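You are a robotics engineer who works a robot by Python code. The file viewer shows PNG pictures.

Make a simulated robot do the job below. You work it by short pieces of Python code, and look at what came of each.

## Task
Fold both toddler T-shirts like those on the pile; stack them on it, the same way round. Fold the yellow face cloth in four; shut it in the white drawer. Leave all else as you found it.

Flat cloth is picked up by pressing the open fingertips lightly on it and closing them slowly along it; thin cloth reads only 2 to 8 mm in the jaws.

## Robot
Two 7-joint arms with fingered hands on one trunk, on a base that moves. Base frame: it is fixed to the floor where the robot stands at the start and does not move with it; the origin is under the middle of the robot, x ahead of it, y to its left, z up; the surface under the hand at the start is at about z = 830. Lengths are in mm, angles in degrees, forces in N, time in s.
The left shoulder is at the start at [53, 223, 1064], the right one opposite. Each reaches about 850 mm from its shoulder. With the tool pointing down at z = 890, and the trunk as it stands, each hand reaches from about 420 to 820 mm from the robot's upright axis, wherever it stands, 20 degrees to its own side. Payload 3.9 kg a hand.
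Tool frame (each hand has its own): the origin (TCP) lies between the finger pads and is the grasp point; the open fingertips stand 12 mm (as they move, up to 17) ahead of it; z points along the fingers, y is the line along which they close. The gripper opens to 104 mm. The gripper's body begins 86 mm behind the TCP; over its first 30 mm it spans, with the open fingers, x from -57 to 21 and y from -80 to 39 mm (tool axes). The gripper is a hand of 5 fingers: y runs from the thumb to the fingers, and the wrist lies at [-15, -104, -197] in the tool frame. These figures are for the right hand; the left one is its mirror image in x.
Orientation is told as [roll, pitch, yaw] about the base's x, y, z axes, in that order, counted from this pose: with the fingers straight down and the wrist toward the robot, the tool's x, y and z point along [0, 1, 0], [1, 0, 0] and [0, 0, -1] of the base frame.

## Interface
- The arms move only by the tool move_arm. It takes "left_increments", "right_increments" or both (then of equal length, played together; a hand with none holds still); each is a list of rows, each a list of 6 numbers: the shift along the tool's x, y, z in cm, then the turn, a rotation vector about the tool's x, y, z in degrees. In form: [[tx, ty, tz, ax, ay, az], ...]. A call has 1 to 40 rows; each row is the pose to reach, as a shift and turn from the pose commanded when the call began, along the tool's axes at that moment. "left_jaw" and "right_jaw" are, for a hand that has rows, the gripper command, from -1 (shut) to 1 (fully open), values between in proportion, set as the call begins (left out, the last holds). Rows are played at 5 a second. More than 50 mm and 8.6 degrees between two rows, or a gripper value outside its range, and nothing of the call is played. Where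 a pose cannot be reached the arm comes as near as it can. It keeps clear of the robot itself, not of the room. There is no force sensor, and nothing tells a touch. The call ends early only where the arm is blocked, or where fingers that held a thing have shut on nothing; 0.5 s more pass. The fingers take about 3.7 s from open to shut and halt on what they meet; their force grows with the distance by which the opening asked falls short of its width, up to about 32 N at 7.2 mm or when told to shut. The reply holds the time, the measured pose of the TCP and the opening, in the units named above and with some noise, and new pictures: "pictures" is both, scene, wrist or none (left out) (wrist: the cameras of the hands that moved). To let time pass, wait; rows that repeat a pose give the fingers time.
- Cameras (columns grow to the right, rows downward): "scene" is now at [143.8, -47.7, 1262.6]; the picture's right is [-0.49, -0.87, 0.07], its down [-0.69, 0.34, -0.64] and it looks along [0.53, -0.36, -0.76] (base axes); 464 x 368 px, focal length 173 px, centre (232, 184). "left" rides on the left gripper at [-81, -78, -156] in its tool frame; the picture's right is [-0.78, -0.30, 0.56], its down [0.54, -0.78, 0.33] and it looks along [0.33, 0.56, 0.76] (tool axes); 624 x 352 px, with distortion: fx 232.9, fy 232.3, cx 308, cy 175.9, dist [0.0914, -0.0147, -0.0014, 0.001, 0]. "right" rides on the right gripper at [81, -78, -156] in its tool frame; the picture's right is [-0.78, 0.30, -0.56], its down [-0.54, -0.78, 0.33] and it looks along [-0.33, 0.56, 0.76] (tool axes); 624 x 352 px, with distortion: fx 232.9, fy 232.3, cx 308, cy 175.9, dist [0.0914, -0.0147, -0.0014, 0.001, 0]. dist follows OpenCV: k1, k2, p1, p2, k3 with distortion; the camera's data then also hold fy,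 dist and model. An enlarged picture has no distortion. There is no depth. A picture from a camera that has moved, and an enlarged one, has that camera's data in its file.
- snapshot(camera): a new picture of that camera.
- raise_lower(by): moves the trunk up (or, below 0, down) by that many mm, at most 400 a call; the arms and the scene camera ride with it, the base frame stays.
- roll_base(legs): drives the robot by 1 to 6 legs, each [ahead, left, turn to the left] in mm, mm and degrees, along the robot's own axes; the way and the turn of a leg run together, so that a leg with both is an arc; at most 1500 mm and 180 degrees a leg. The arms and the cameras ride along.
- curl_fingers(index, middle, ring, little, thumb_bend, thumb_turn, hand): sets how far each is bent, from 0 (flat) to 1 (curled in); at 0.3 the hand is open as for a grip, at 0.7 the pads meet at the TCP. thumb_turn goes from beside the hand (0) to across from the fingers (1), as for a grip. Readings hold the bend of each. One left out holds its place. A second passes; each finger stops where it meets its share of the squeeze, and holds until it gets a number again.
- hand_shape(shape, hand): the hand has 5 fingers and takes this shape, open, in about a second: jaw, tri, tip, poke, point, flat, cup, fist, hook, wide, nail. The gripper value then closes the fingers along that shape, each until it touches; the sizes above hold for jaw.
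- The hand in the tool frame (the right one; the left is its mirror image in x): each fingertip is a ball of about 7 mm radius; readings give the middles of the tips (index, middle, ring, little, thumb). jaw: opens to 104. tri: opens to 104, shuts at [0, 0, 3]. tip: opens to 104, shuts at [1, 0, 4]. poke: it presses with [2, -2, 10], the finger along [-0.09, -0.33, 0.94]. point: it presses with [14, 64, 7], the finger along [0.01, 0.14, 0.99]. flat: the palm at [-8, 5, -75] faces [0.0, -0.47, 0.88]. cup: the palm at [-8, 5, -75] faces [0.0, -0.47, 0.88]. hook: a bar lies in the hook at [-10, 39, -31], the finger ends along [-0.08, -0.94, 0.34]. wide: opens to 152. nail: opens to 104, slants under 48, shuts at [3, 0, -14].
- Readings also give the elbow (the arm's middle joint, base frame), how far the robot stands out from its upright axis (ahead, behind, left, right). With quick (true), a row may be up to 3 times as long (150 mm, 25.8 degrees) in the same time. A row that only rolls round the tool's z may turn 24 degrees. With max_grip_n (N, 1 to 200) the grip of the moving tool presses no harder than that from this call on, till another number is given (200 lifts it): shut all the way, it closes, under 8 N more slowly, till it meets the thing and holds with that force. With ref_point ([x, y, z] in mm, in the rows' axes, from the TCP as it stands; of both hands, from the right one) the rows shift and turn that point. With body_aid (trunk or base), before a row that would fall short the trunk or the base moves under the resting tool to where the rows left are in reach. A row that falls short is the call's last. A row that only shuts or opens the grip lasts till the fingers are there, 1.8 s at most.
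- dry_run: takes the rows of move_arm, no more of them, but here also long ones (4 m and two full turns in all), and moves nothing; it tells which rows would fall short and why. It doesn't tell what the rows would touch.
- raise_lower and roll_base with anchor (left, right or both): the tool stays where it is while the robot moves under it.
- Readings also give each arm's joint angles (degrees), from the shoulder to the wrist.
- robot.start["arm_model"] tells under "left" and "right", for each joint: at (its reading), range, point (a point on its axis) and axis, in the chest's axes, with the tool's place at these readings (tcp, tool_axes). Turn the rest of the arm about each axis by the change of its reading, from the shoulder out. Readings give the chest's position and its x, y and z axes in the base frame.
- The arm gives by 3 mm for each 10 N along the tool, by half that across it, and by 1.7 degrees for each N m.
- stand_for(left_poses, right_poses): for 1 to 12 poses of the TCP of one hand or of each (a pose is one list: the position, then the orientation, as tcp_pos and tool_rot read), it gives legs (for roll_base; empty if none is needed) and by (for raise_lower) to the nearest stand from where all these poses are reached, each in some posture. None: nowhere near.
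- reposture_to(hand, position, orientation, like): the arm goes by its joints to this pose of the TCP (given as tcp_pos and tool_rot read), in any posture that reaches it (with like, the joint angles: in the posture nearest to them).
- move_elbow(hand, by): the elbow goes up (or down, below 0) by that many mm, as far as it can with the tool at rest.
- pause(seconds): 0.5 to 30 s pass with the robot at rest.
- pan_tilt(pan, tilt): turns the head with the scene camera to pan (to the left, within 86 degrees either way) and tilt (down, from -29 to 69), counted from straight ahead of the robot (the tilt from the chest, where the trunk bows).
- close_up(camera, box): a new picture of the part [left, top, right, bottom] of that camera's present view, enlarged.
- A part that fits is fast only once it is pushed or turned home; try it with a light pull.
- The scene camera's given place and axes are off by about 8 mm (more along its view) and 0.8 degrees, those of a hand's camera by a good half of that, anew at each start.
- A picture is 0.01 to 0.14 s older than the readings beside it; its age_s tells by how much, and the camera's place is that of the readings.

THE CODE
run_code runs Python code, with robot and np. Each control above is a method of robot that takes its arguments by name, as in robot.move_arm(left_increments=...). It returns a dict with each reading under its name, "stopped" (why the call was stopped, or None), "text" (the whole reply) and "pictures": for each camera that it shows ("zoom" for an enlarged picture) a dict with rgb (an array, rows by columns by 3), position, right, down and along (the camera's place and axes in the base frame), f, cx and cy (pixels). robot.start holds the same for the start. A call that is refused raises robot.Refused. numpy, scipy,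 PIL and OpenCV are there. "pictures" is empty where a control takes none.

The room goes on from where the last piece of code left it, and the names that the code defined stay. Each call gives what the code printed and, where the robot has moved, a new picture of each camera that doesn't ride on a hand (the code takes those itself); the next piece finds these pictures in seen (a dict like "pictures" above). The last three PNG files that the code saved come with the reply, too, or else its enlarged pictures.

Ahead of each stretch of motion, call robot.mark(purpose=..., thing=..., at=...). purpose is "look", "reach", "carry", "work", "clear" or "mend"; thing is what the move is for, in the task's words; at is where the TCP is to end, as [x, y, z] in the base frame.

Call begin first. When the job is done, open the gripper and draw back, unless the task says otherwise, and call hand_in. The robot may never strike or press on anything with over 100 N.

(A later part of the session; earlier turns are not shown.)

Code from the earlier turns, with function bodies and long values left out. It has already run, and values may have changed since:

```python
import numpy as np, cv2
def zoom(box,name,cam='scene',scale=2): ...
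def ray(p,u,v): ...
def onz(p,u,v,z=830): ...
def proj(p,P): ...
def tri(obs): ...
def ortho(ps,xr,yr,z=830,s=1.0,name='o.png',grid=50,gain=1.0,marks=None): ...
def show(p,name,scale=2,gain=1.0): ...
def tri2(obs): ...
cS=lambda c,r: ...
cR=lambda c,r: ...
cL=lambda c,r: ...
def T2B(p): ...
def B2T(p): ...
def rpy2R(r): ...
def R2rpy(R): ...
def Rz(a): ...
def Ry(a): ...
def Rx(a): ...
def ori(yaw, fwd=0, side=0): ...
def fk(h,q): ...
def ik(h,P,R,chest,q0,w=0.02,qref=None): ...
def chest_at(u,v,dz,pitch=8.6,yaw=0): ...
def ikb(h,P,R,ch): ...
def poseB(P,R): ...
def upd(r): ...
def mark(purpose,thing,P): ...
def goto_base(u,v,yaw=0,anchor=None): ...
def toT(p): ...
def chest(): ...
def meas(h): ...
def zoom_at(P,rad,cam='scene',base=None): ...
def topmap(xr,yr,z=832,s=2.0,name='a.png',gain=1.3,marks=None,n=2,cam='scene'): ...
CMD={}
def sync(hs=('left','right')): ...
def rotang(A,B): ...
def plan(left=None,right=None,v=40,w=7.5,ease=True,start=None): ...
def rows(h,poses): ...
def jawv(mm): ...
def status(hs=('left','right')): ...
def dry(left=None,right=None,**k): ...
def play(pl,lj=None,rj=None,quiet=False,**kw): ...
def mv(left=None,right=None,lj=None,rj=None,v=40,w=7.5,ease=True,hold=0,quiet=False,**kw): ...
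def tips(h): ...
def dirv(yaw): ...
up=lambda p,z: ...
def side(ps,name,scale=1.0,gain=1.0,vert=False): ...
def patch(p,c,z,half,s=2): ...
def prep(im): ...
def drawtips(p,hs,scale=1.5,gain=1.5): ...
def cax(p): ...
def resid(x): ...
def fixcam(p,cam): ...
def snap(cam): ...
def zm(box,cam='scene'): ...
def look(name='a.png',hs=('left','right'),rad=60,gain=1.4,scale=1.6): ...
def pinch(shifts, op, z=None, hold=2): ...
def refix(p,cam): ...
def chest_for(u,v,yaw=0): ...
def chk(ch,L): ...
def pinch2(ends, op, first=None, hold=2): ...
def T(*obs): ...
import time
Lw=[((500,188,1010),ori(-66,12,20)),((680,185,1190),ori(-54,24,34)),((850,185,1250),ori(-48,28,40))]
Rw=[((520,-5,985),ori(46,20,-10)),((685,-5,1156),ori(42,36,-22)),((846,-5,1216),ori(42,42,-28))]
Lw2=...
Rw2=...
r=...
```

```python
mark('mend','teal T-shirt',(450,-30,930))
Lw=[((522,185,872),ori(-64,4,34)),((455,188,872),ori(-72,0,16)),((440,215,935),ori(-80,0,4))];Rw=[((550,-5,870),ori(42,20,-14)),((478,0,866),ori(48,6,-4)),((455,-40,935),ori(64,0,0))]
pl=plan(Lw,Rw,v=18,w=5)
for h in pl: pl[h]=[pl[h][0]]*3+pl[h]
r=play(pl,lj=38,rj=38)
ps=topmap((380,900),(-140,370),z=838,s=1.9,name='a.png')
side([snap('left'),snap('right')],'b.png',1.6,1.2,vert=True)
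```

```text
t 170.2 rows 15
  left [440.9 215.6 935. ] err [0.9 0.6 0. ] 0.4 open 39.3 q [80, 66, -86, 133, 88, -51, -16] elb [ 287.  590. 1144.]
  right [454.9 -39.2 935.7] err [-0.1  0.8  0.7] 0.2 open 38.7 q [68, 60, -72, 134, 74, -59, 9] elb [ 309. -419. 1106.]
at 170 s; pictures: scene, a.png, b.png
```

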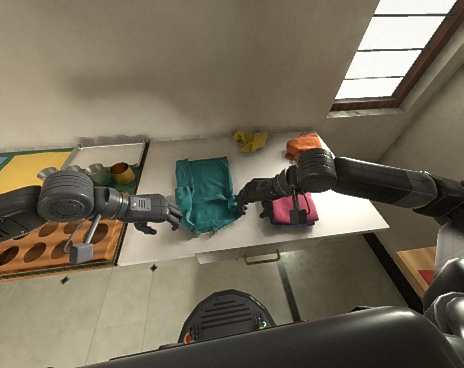

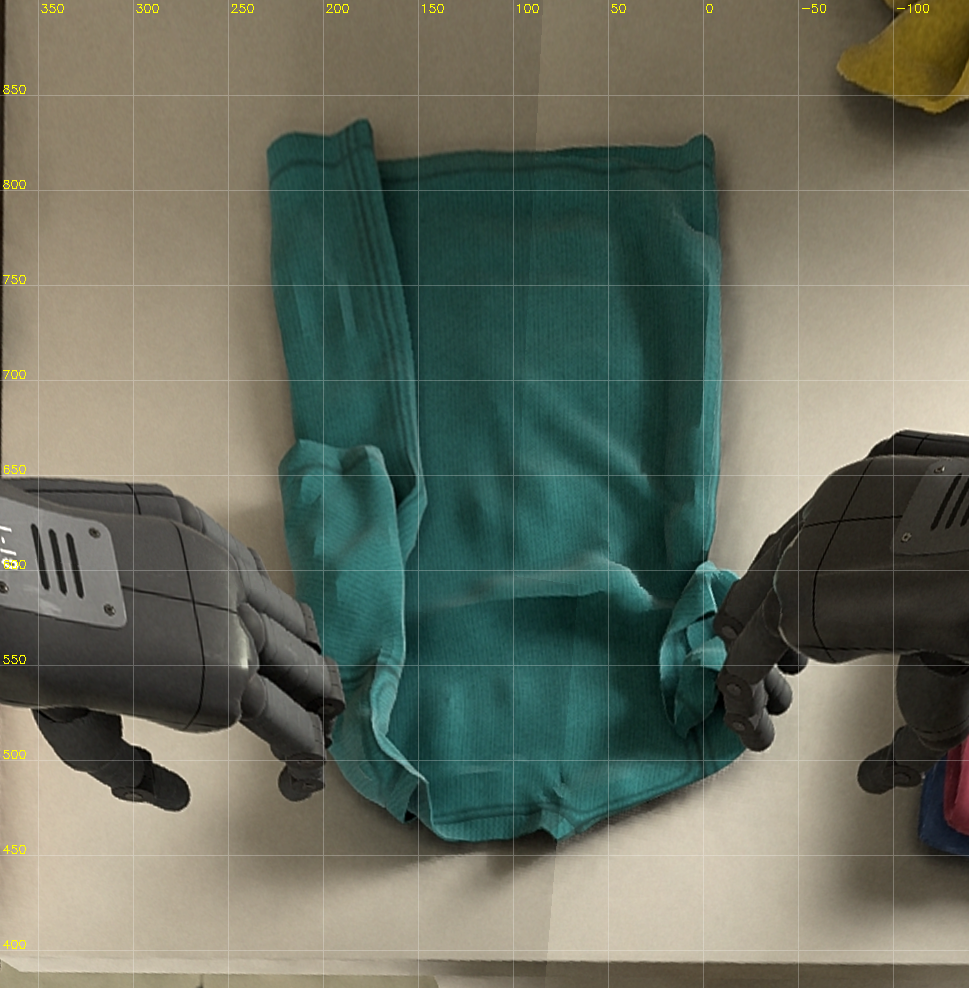

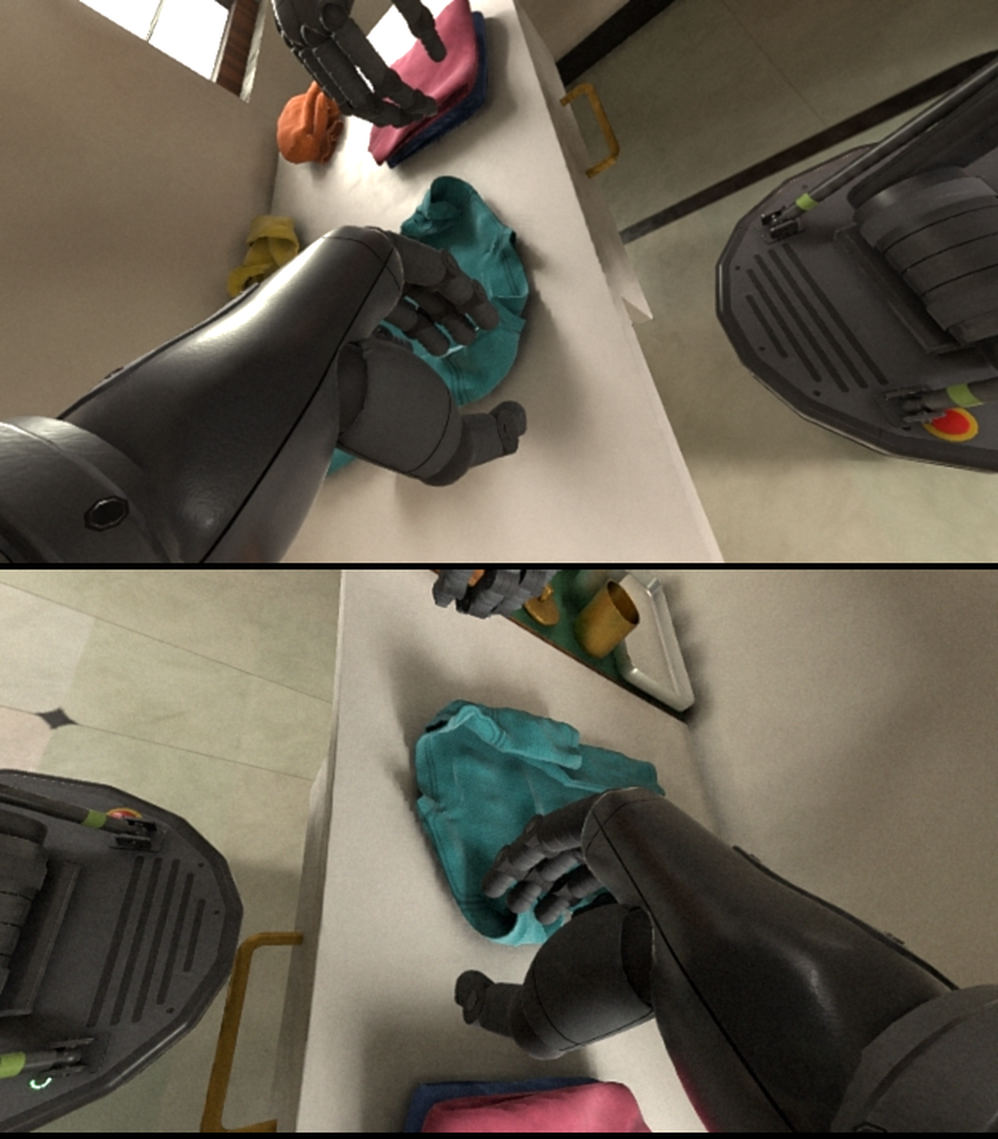

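```python
za=zoom_at((570,190,850),90);zb=zoom_at((550,5,850),60);zc=zoom_at((560,190,850),90,'right');zd=zoom_at((550,5,850),60,'left')
side([za,zb],'a.png',1.7,1.4);side([zc,zd],'b.png',1.8,1.4,vert=True)
```

```text
at 170 s; pictures: a.png, b.png
```

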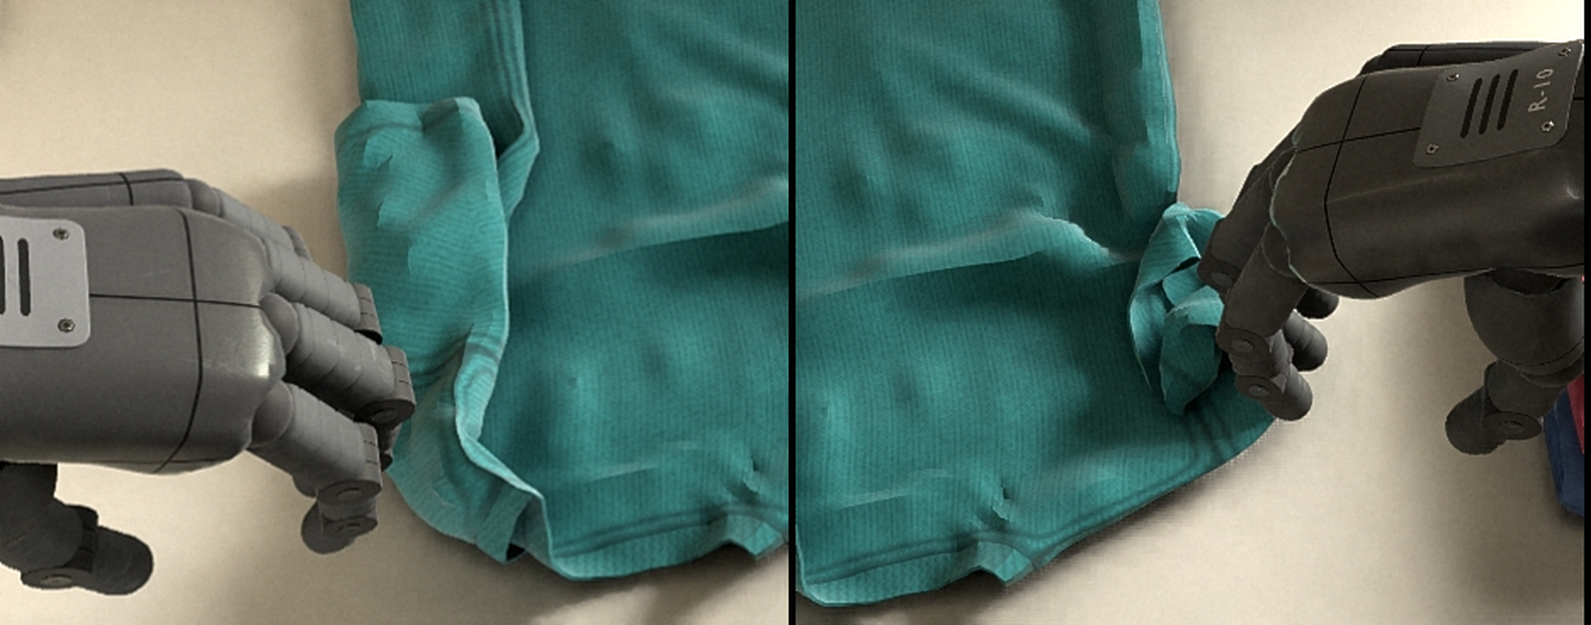

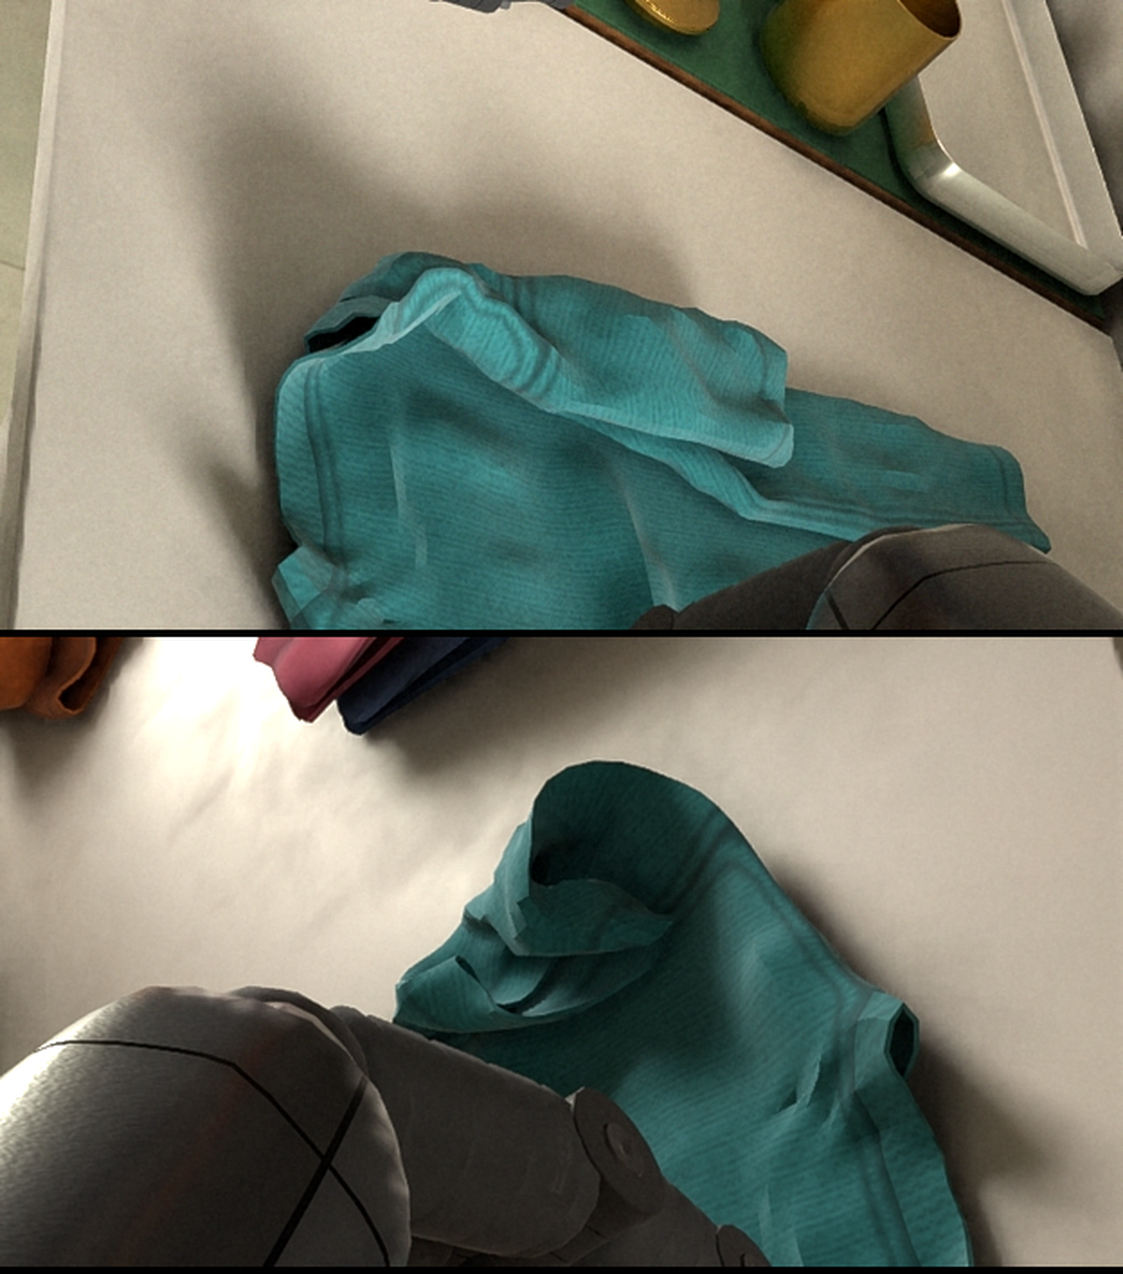

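```python
T((za,472,98,1.7),(zc,790,430,1.8));T((za,362,100,1.7),(zc,786,350,1.8));T((za,458,410,1.7),(zc,450,270,1.8));T((za,565,575,1.7),(zc,280,385,1.8))
T((zb,1180-796,414,1.7),(zd,672,917-641,1.8));T((zb,1176-796,205,1.7),(zd,400,990-641,1.8));T((zb,1187-796,228,1.7),(zd,460,957-641,1.8));T((zb,1165-796,315,1.7),(zd,520,953-641,1.8));T((zb,1010-796,585,1.7),(zd,918,1020-641,1.8))
```

```text
[639.2 166.3 866.4] [1.4, 1.4]
[649.2 207.7 862.1] [0.0, 0.0]
[497.7 166.1 876.4] [4.5, 4.5]
[458.7 138.1 840.2] [0.3, 0.3]
[512.9  10.9 839.2] [0.7, 0.7]
[584.5   1.2 861.9] [1.7, 1.7]
[572.4  -2.3 857.5] [5.3, 5.3]
[543.2  12.3 858.1] [1.3, 1.3]
[456.4  75.7 840.8] [0.5, 0.5]
at 170 s; pictures: none, as the robot has not moved
```

```python
mark('mend','teal T-shirt',(798,8,875))
r=goto_base(165,90);sync()
OP=36;half=25
oR=ori(58,3);oL=ori(-88,0)
pR=np.array([792,-8,0])+dirv(58)*(half-10);pL=np.array([552,12,0])
Lw=[((520,150,945),ori(-84)),(up(pL,925)+[0,15,0],oL),(up(pL,905),oL)]
Rw=[((650,-50,945),ori(60)),(up(pR,905)+[-10,-5,0],oR),(up(pR,875),oR)]
r=dry(Lw+[(up(pL,850),oL),((555,80,925),ori(-88,12)),((560,165,866),ori(-88,14))],Rw+[(up(pR,844),oR),((800,55,872),ori(68,-5,-8)),((800,110,858),ori(72,0,-12))])
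if 'every row' in r['text']:
    r=mv(Lw,Rw,lj=OP,rj=OP)
    side([ortho(snap('left'),(450,680),(-80,130),850,2.6,None,marks=list(tips('left'))),ortho(snap('right'),(680,880),(-80,130),838,2.6,None,marks=list(tips('right')))],'b.png',1,1.3)
    look('a.png',rad=70)
```

```text
base [170.  89.   0.] 0.0 None
dry 18 every row is in reach
left fingertips at the last pose, as now bent (base frame): [[571.0, -35.0, 868.0], [587.0, -40.0, 868.0], [602.0, -44.0, 872.0], [617.0, -46.0, 884.0], [590.0, 13.0, 856.0]]
right fingertips at the last pose, as now bent (base frame): [[807.0, -112.0, 853.0], [821.0, -122.0, 856.0], [834.0, -130.0, 864.0], [844.0, -136.0, 879.0], [781.0, -158.0, 855.0]]
t 174.5 rows 10
  left [552.5  11.3 904.4] err [ 0.5 -0.7 -0.6] 0.3 open 36.3 q [80, 22, -88, 103, 83, -53, -8] elb [ 496.  411. 1109.]
  right [800.8   4.5 874.5] err [ 0.9 -0.2 -0.5] 0.1 open 36.6 q [72, 22, -69, 58, 88, -55, -33] elb [ 484. -244. 1073.]
at 174 s; pictures: scene, b.png, a.png
```

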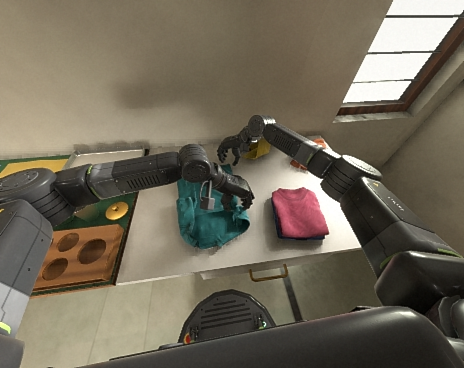

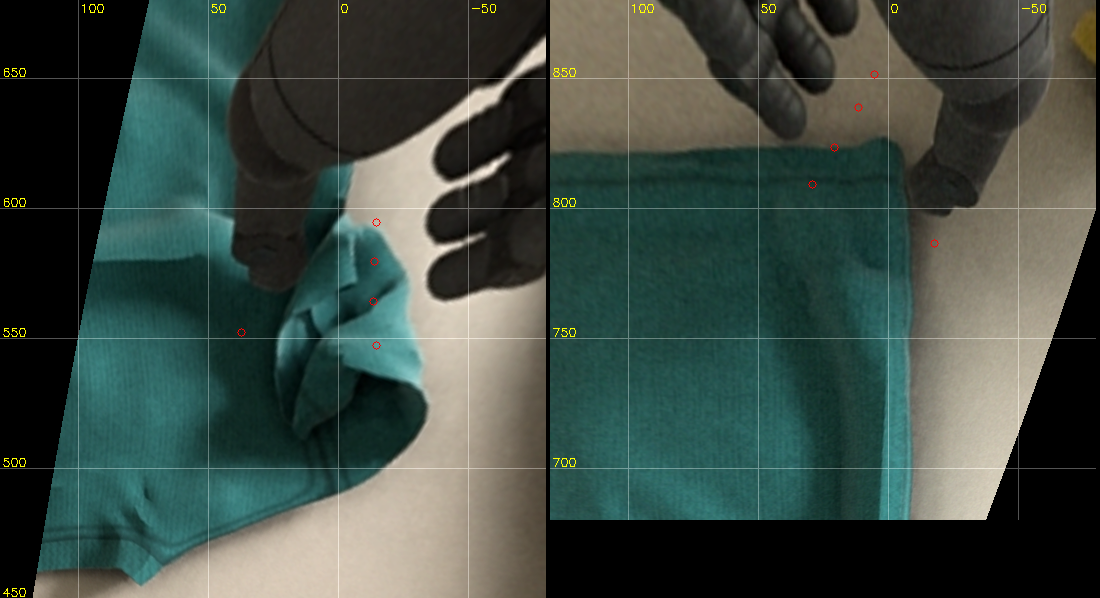

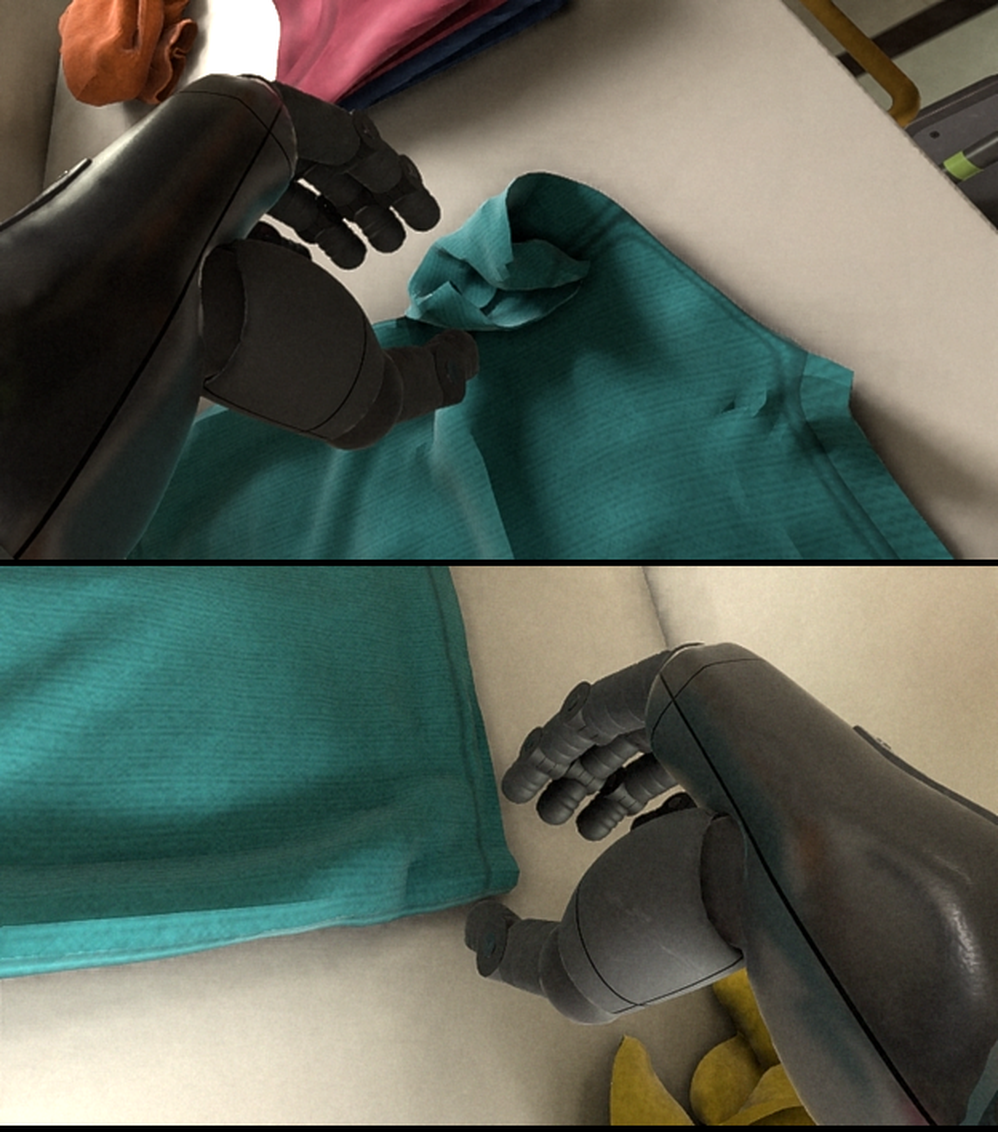

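```python
pR=pR+[-7,1,0];pL=np.array([546,14,0])
mark('mend','teal T-shirt',up(pR,842))
r=mv([(up(pL,851),oL)],[(up(pR,841.5),oR)],v=14,quiet=True)
r=pinch2({'left':(up(pL+[0,-6,0],851),oL),'right':(up(pR+dirv(58)*15,841.5),ori(58,5))},OP)
look('a.png',rad=60)
```

```text
t 178.0 rows 8
  left [545.7   7.4 851. ] err [-0.3 -0.6  0. ] 0.3 open 0.0 q [75, 21, -92, 100, 78, -49, -9] elb [ 491.  407. 1082.]
  right [801.8  18.3 844.6] err [ 0.9 -0.2  3.1] 0.2 open 0.0 q [69, 20, -70, 55, 88, -50, -35] elb [ 481. -233. 1058.]
at 178 s; pictures: scene, a.png
```

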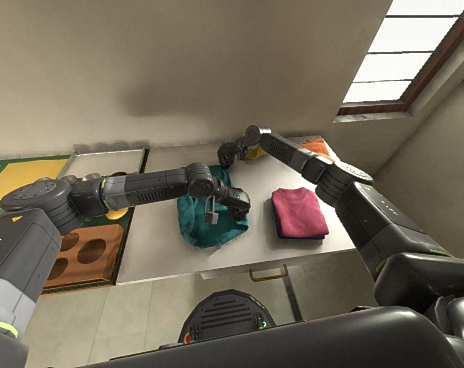

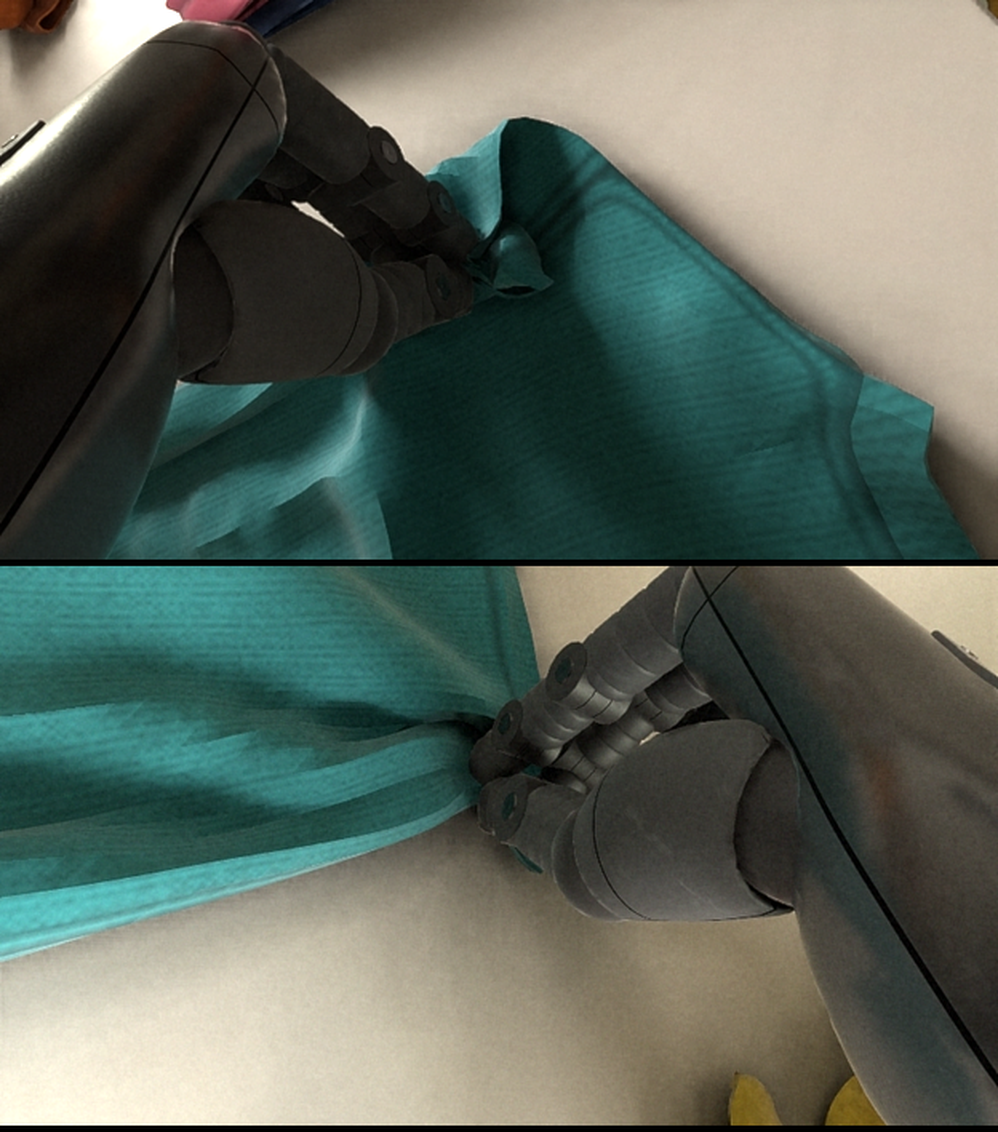

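```python
mark('mend','teal T-shirt',(556,150,868))
r=mv([((548,25,915),ori(-88,6)),((552,80,925),ori(-88,12)),((555,130,895),ori(-88,16)),((556,150,868),ori(-88,14))],
     [((801,30,866),ori(62,2,-3)),((800,55,878),ori(67,-3,-7)),((798,80,872),ori(72,-5,-10)),((797,92,858),ori(74,-2,-10))],v=24,w=5)
look('b.png',rad=110)
ps=topmap((400,880),(-60,300),z=842,s=2,name='a.png')
```

```text
t 182.0 rows 10
  left [556.  149.2 868.3] err [-0.  -0.8  0.3] 0.2 open 0.0 q [65, 50, -81, 109, 103, -42, -45] elb [ 396.  547. 1073.]
  right [797.6  91.5 857.6] err [ 0.6 -0.5 -0.4] 0.1 open 0.0 q [74, 9, -73, 50, 83, -55, -44] elb [ 502. -171. 1076.]
at 182 s; pictures: scene, b.png, a.png
```

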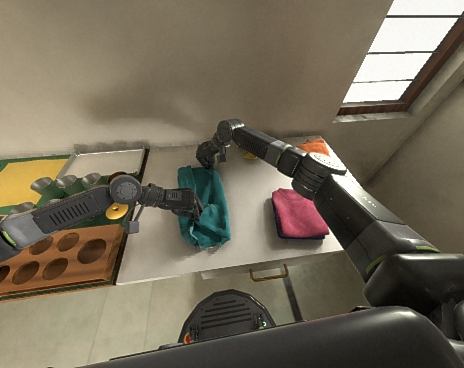

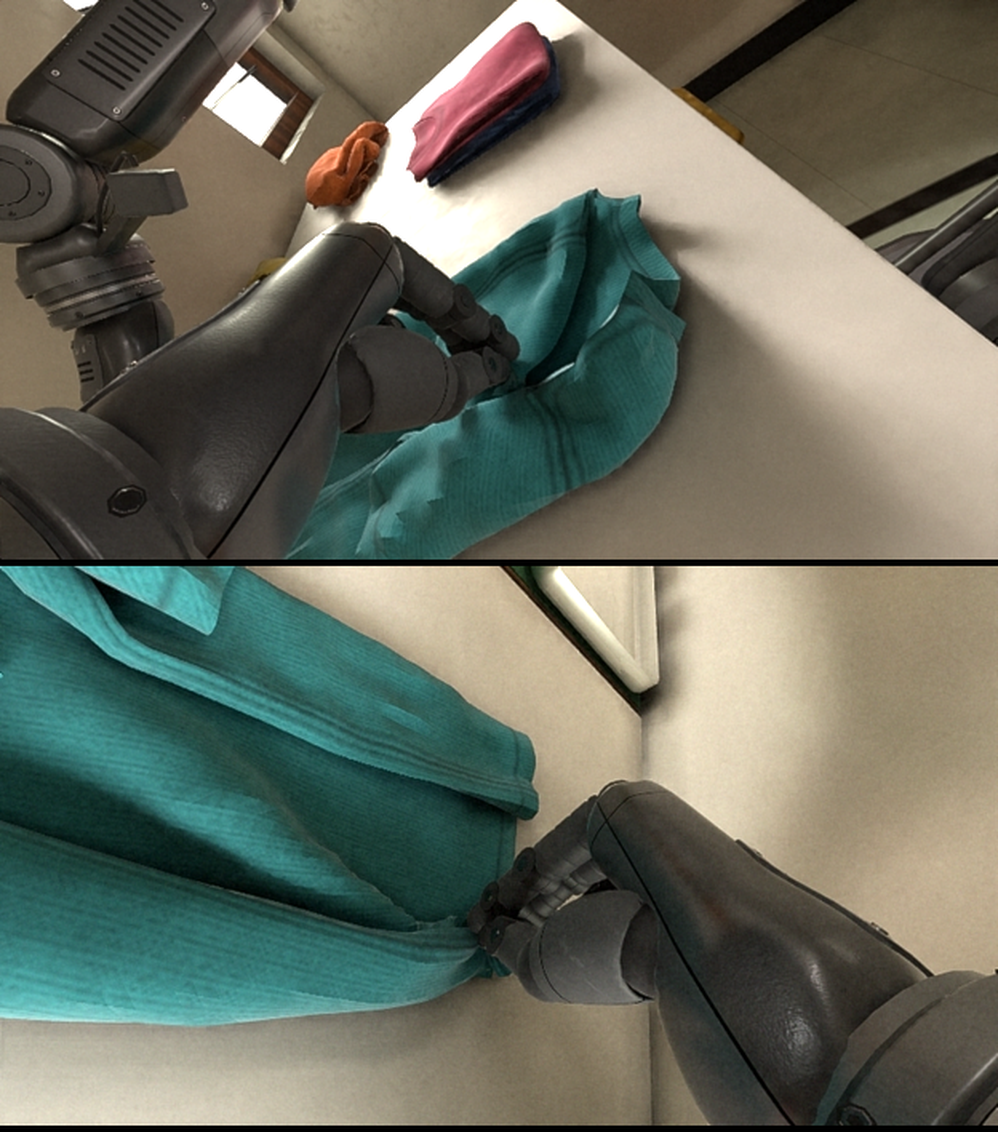

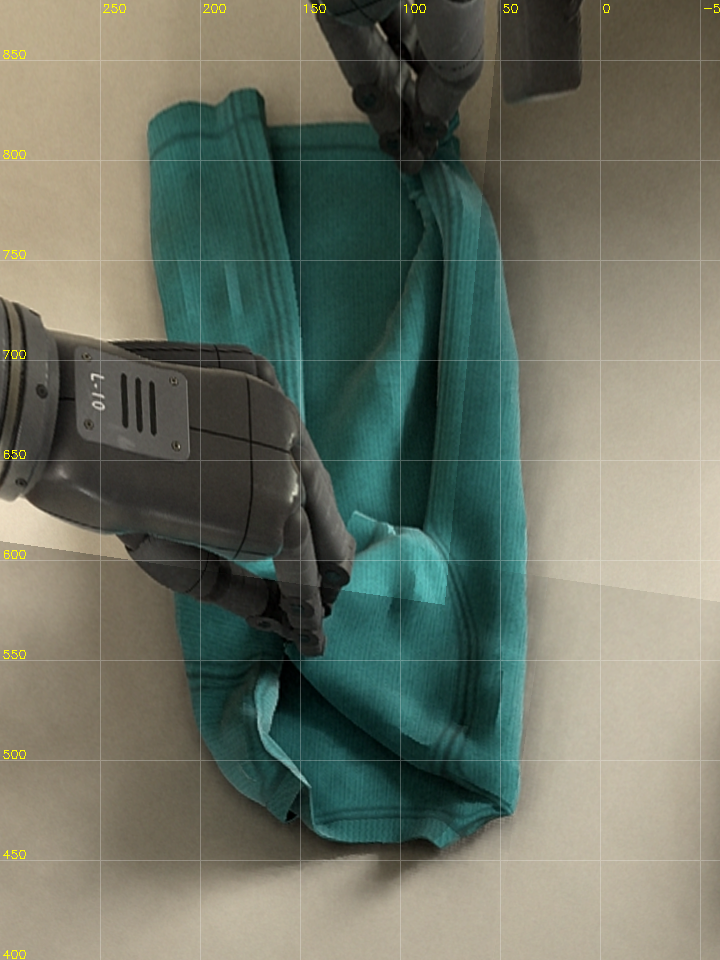

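```python
mark('mend','teal T-shirt',(556,162,868))
r=mv([((557,163,868),ori(-88,12))],[((797,96,857),ori(74,0,-10))],v=8,quiet=True)
pl=plan([((557,166,870),ori(-88,6)),((555,190,880),ori(-86,0)),((520,200,930),ori(-76,0))],[((797,100,856),ori(74,2,-10)),((797,140,857),ori(72,5,-10)),((760,120,925),ori(66,4,-6))],v=13,w=5)
for h in pl: pl[h]=[CMD[h]]*2+pl[h]
r=play(pl,lj=30,rj=30)
look('b.png',rad=130)
ps=topmap((400,880),(-60,300),z=842,s=2,name='a.png')
```

```text
t 187.2 rows 14
  left [520.2 199.7 929.8] err [ 0.2 -0.3 -0.2] 0.3 open 30.9 q [77, 58, -82, 126, 87, -54, -10] elb [ 376.  577. 1128.]
  right [760.1 119.2 924.4] err [ 0.1 -0.8 -0.6] 0.2 open 29.7 q [77, 16, -75, 70, 79, -54, -19] elb [ 501. -209. 1096.]
at 187 s; pictures: scene, b.png, a.png
```

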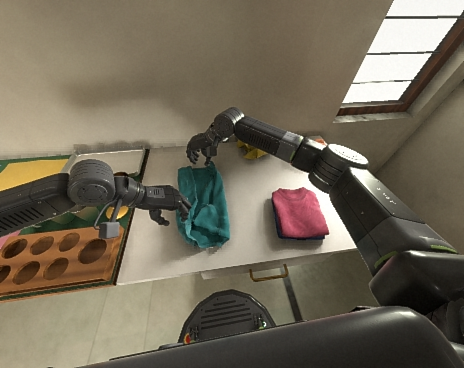

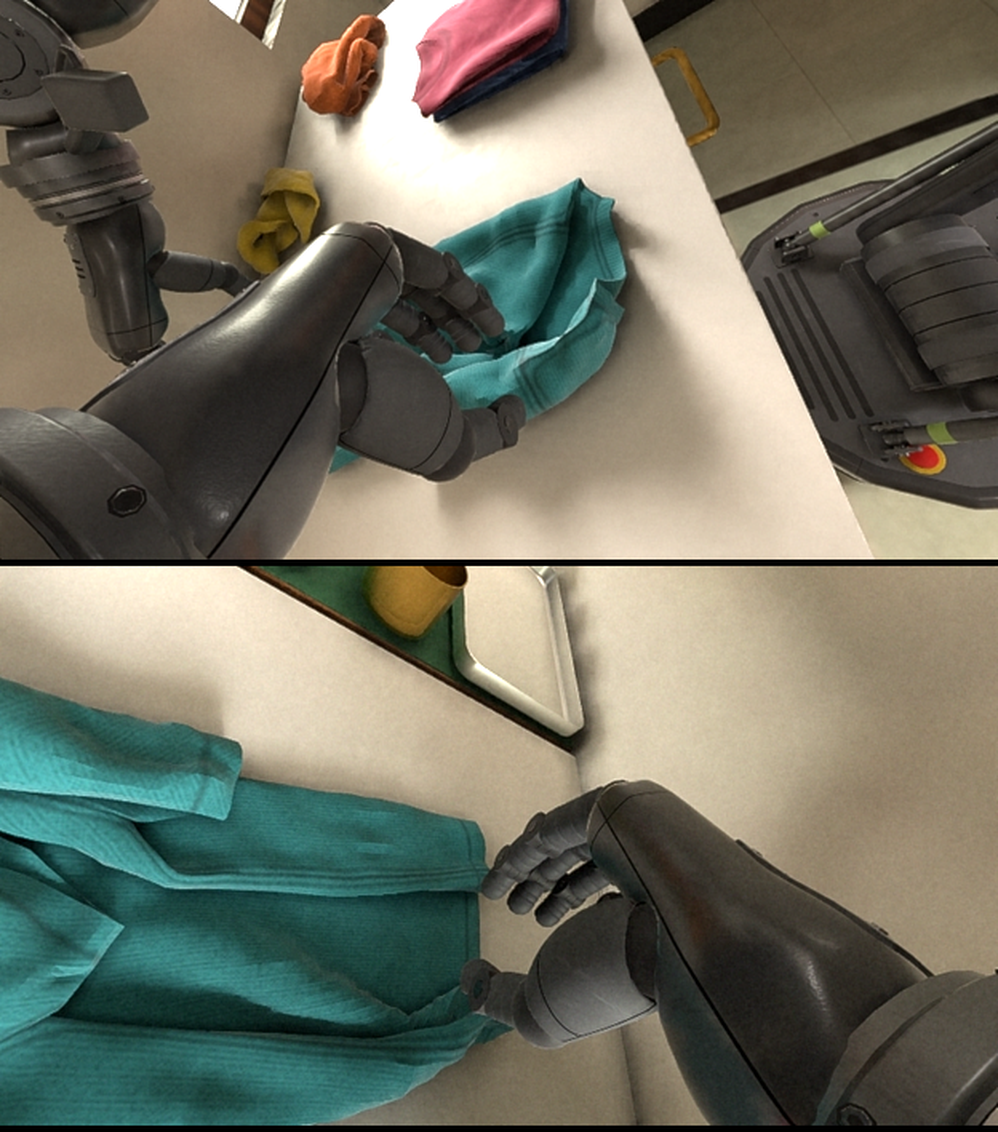

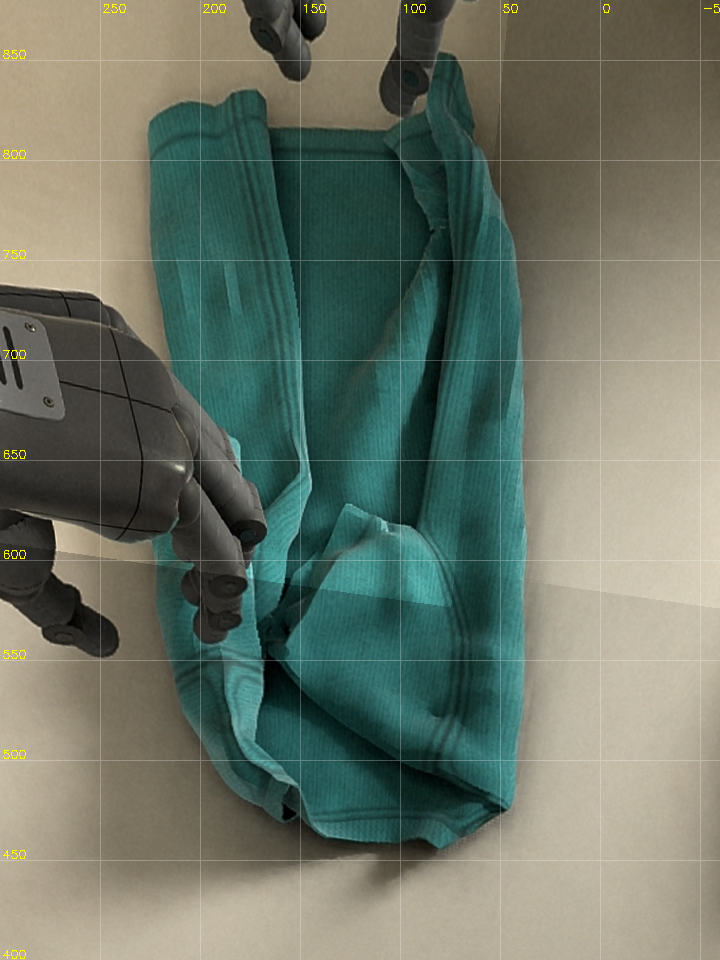

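```python
za=zoom_at((800,80,860),50);zb=zoom_at((800,80,860),50,'right');zc=zoom_at((630,190,860),55,'right');zd=zoom_at((800,80,860),70,'left')
side([za,zd],'a.png',1.4,1.5);side([zb,zc],'b.png',1.6,1.4,vert=True)
```

```text
at 187 s; pictures: a.png, b.png
```

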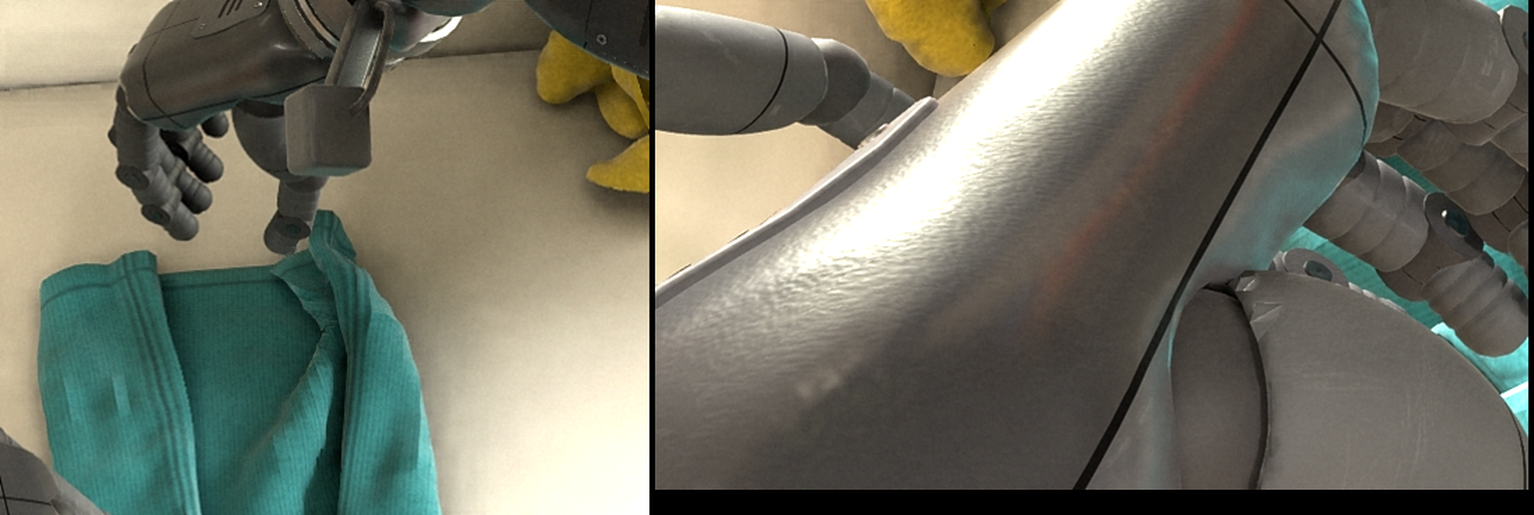

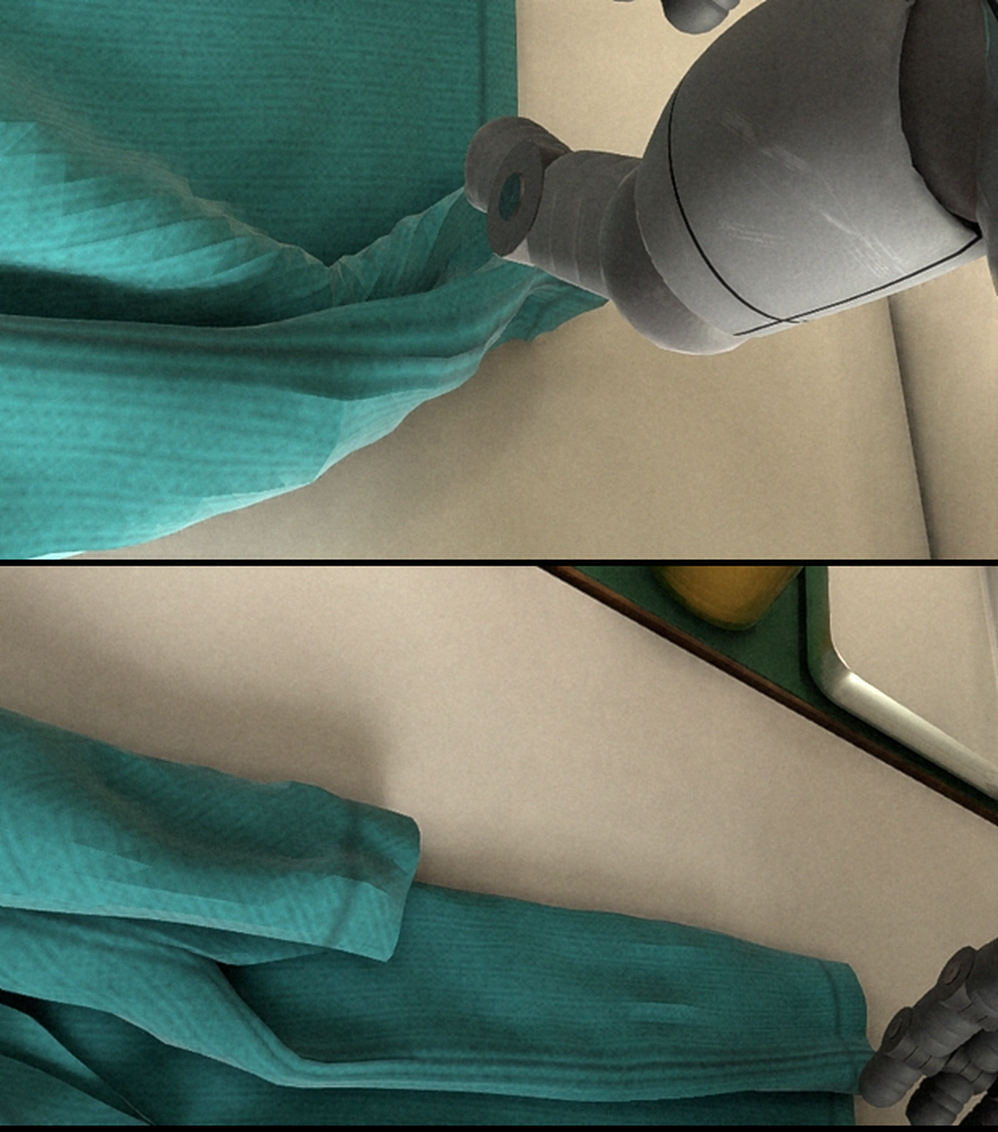

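```python
Xc=T((za,322,212,1.4),(zb,604,297,1.6))
for z in(855,865):print(onz(zc,390/1.6,(960-570)/1.6,z).round(),onz(zc,415/1.6,(820-570)/1.6,z).round(),onz(zb,480/1.6,300/1.6,z).round())
oL=ori(-80,2);oR=ori(76,0,-8)
mark('mend','teal T-shirt',(800,76,858))
r=mv([((600,203,915),oL),((626,203,895),oL)],[((790,85,915),oR),((800,76,895),oR)],lj=62,rj=40,v=22)
side([ortho(snap('left'),(540,720),(110,290),862,3,None,marks=list(tips('left'))),ortho(snap('right'),(700,880),(0,180),862,3,None,marks=list(tips('right')))],'b.png',1,1.3)
look('a.png',rad=70)
```

```text
[783.1  76.5 906.3] [2.0, 2.0]
[652. 178. 855.] [651. 222. 855.] [794.  74. 855.]
[652. 173. 865.] [650. 216. 865.] [786.  74. 865.]
t 189.1 rows 7
  left [626.3 202.5 895. ] err [ 0.3 -0.5 -0. ] 0.2 open 60.6 q [74, 48, -81, 100, 99, -54, -36] elb [ 416.  538. 1106.]
  right [800.4  75.7 895.3] err [ 0.4 -0.3  0.3] 0.1 open 40.8 q [76, 12, -71, 51, 89, -59, -48] elb [ 504. -186. 1092.]
at 189 s; pictures: scene, b.png, a.png
```

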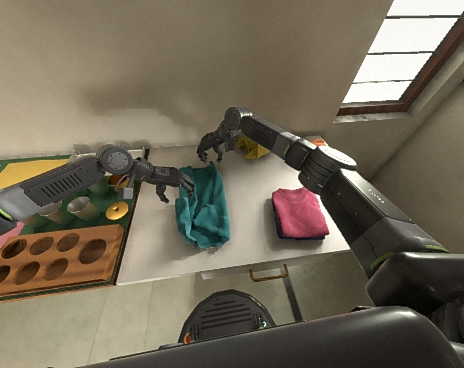

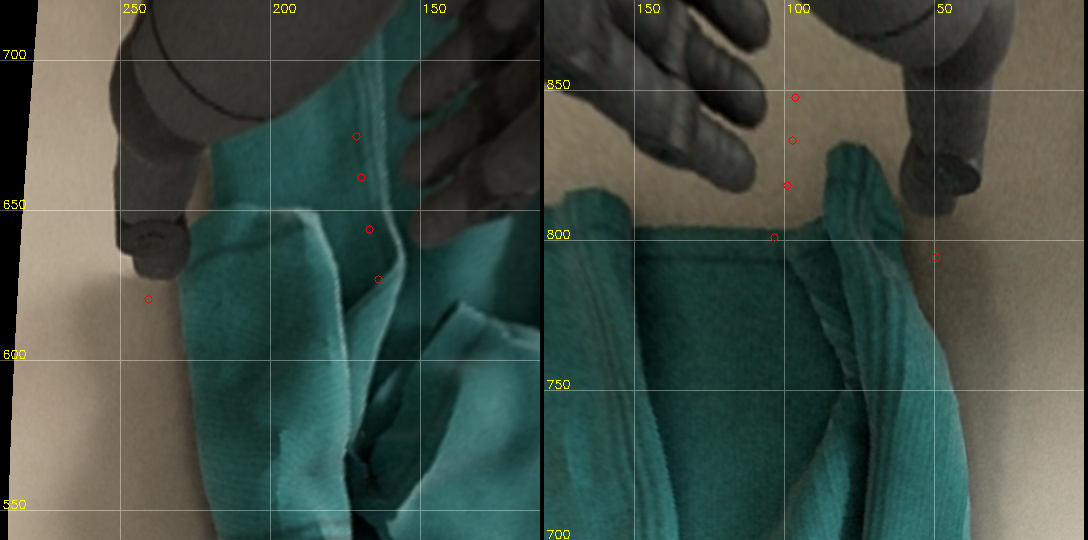

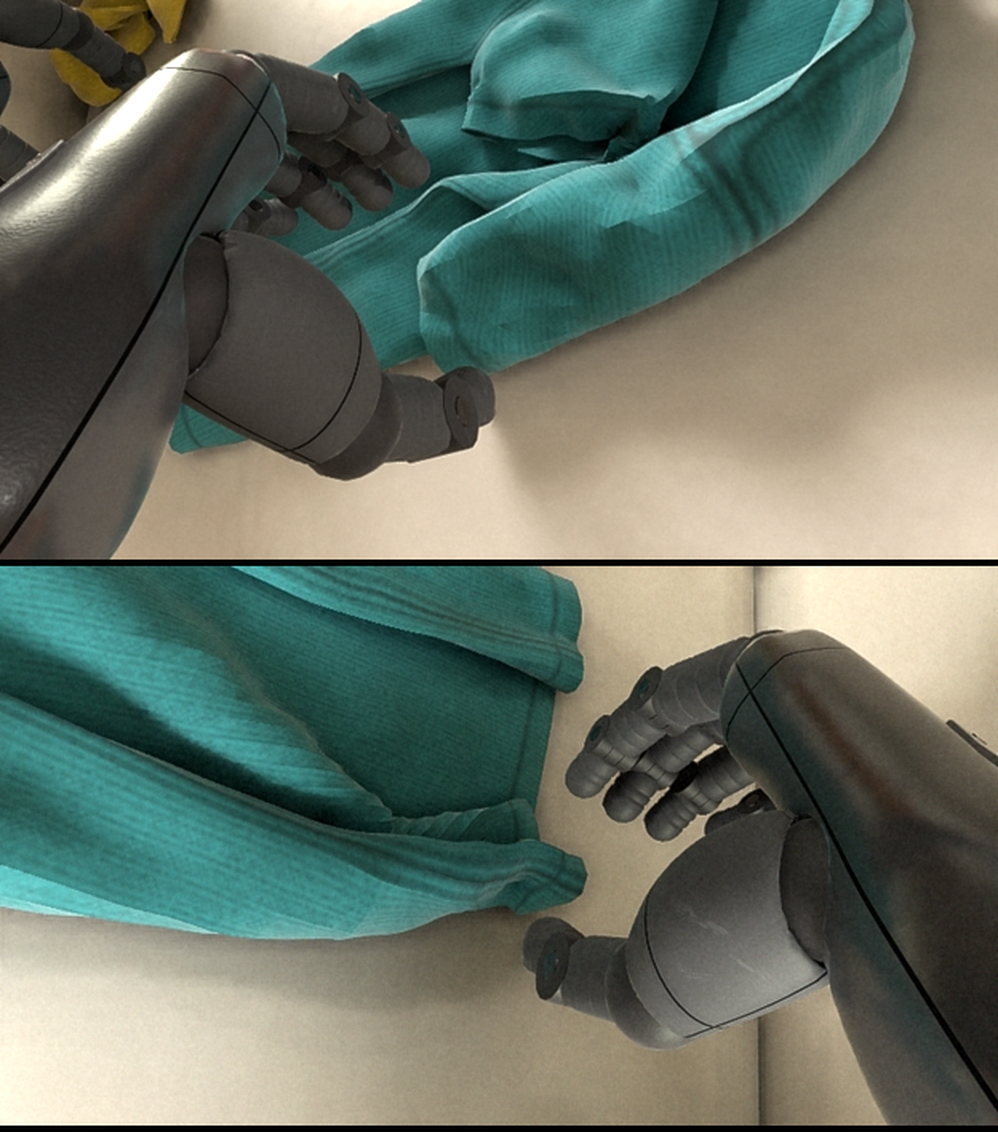

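```python
mark('mend','teal T-shirt',(806,76,862))
r=mv([((622,205,863),ori(-80,4))],[((806,76,861),oR)],v=14,quiet=True)
r=pinch2({'left':((622,200,863),ori(-80,4)),'right':((806,78,861),oR)},60,hold=1)
look('a.png',rad=60)
mark('mend','teal T-shirt',(803,128,857))
r=mv([((612,165,890),ori(-88,0)),((585,112,872),ori(-98,-5))],[((805,105,872),ori(76,-4,-10)),((803,128,857),ori(76,-6,-12))],v=16,w=5)
look('b.png',rad=110)
ps=topmap((400,880),(-60,300),z=842,s=2,name='c.png')
```

```text
t 195.4 rows 11
  left [621.9 199.1 863.2] err [-0.1 -0.9  0.2] 0.1 open 0.0 q [71, 48, -83, 99, 99, -49, -39] elb [ 411.  539. 1092.]
  right [806.7  77.8 860.7] err [ 0.7 -0.2 -0.3] 0.1 open 0.0 q [74, 9, -70, 44, 89, -57, -53] elb [ 502. -169. 1078.]
t 197.7 rows 8
  left [584.4 110.9 871.7] err [-0.6 -1.1 -0.3] 0.2 open 0.0 q [78, 31, -88, 98, 95, -60, -37] elb [ 472.  464. 1101.]
  right [803.2 128.2 856.9] err [ 0.2  0.2 -0.1] 0.2 open 0.0 q [77, 0, -78, 40, 84, -55, -47] elb [ 508. -120. 1093.]
at 199 s; pictures: scene, a.png, b.png, c.png
```

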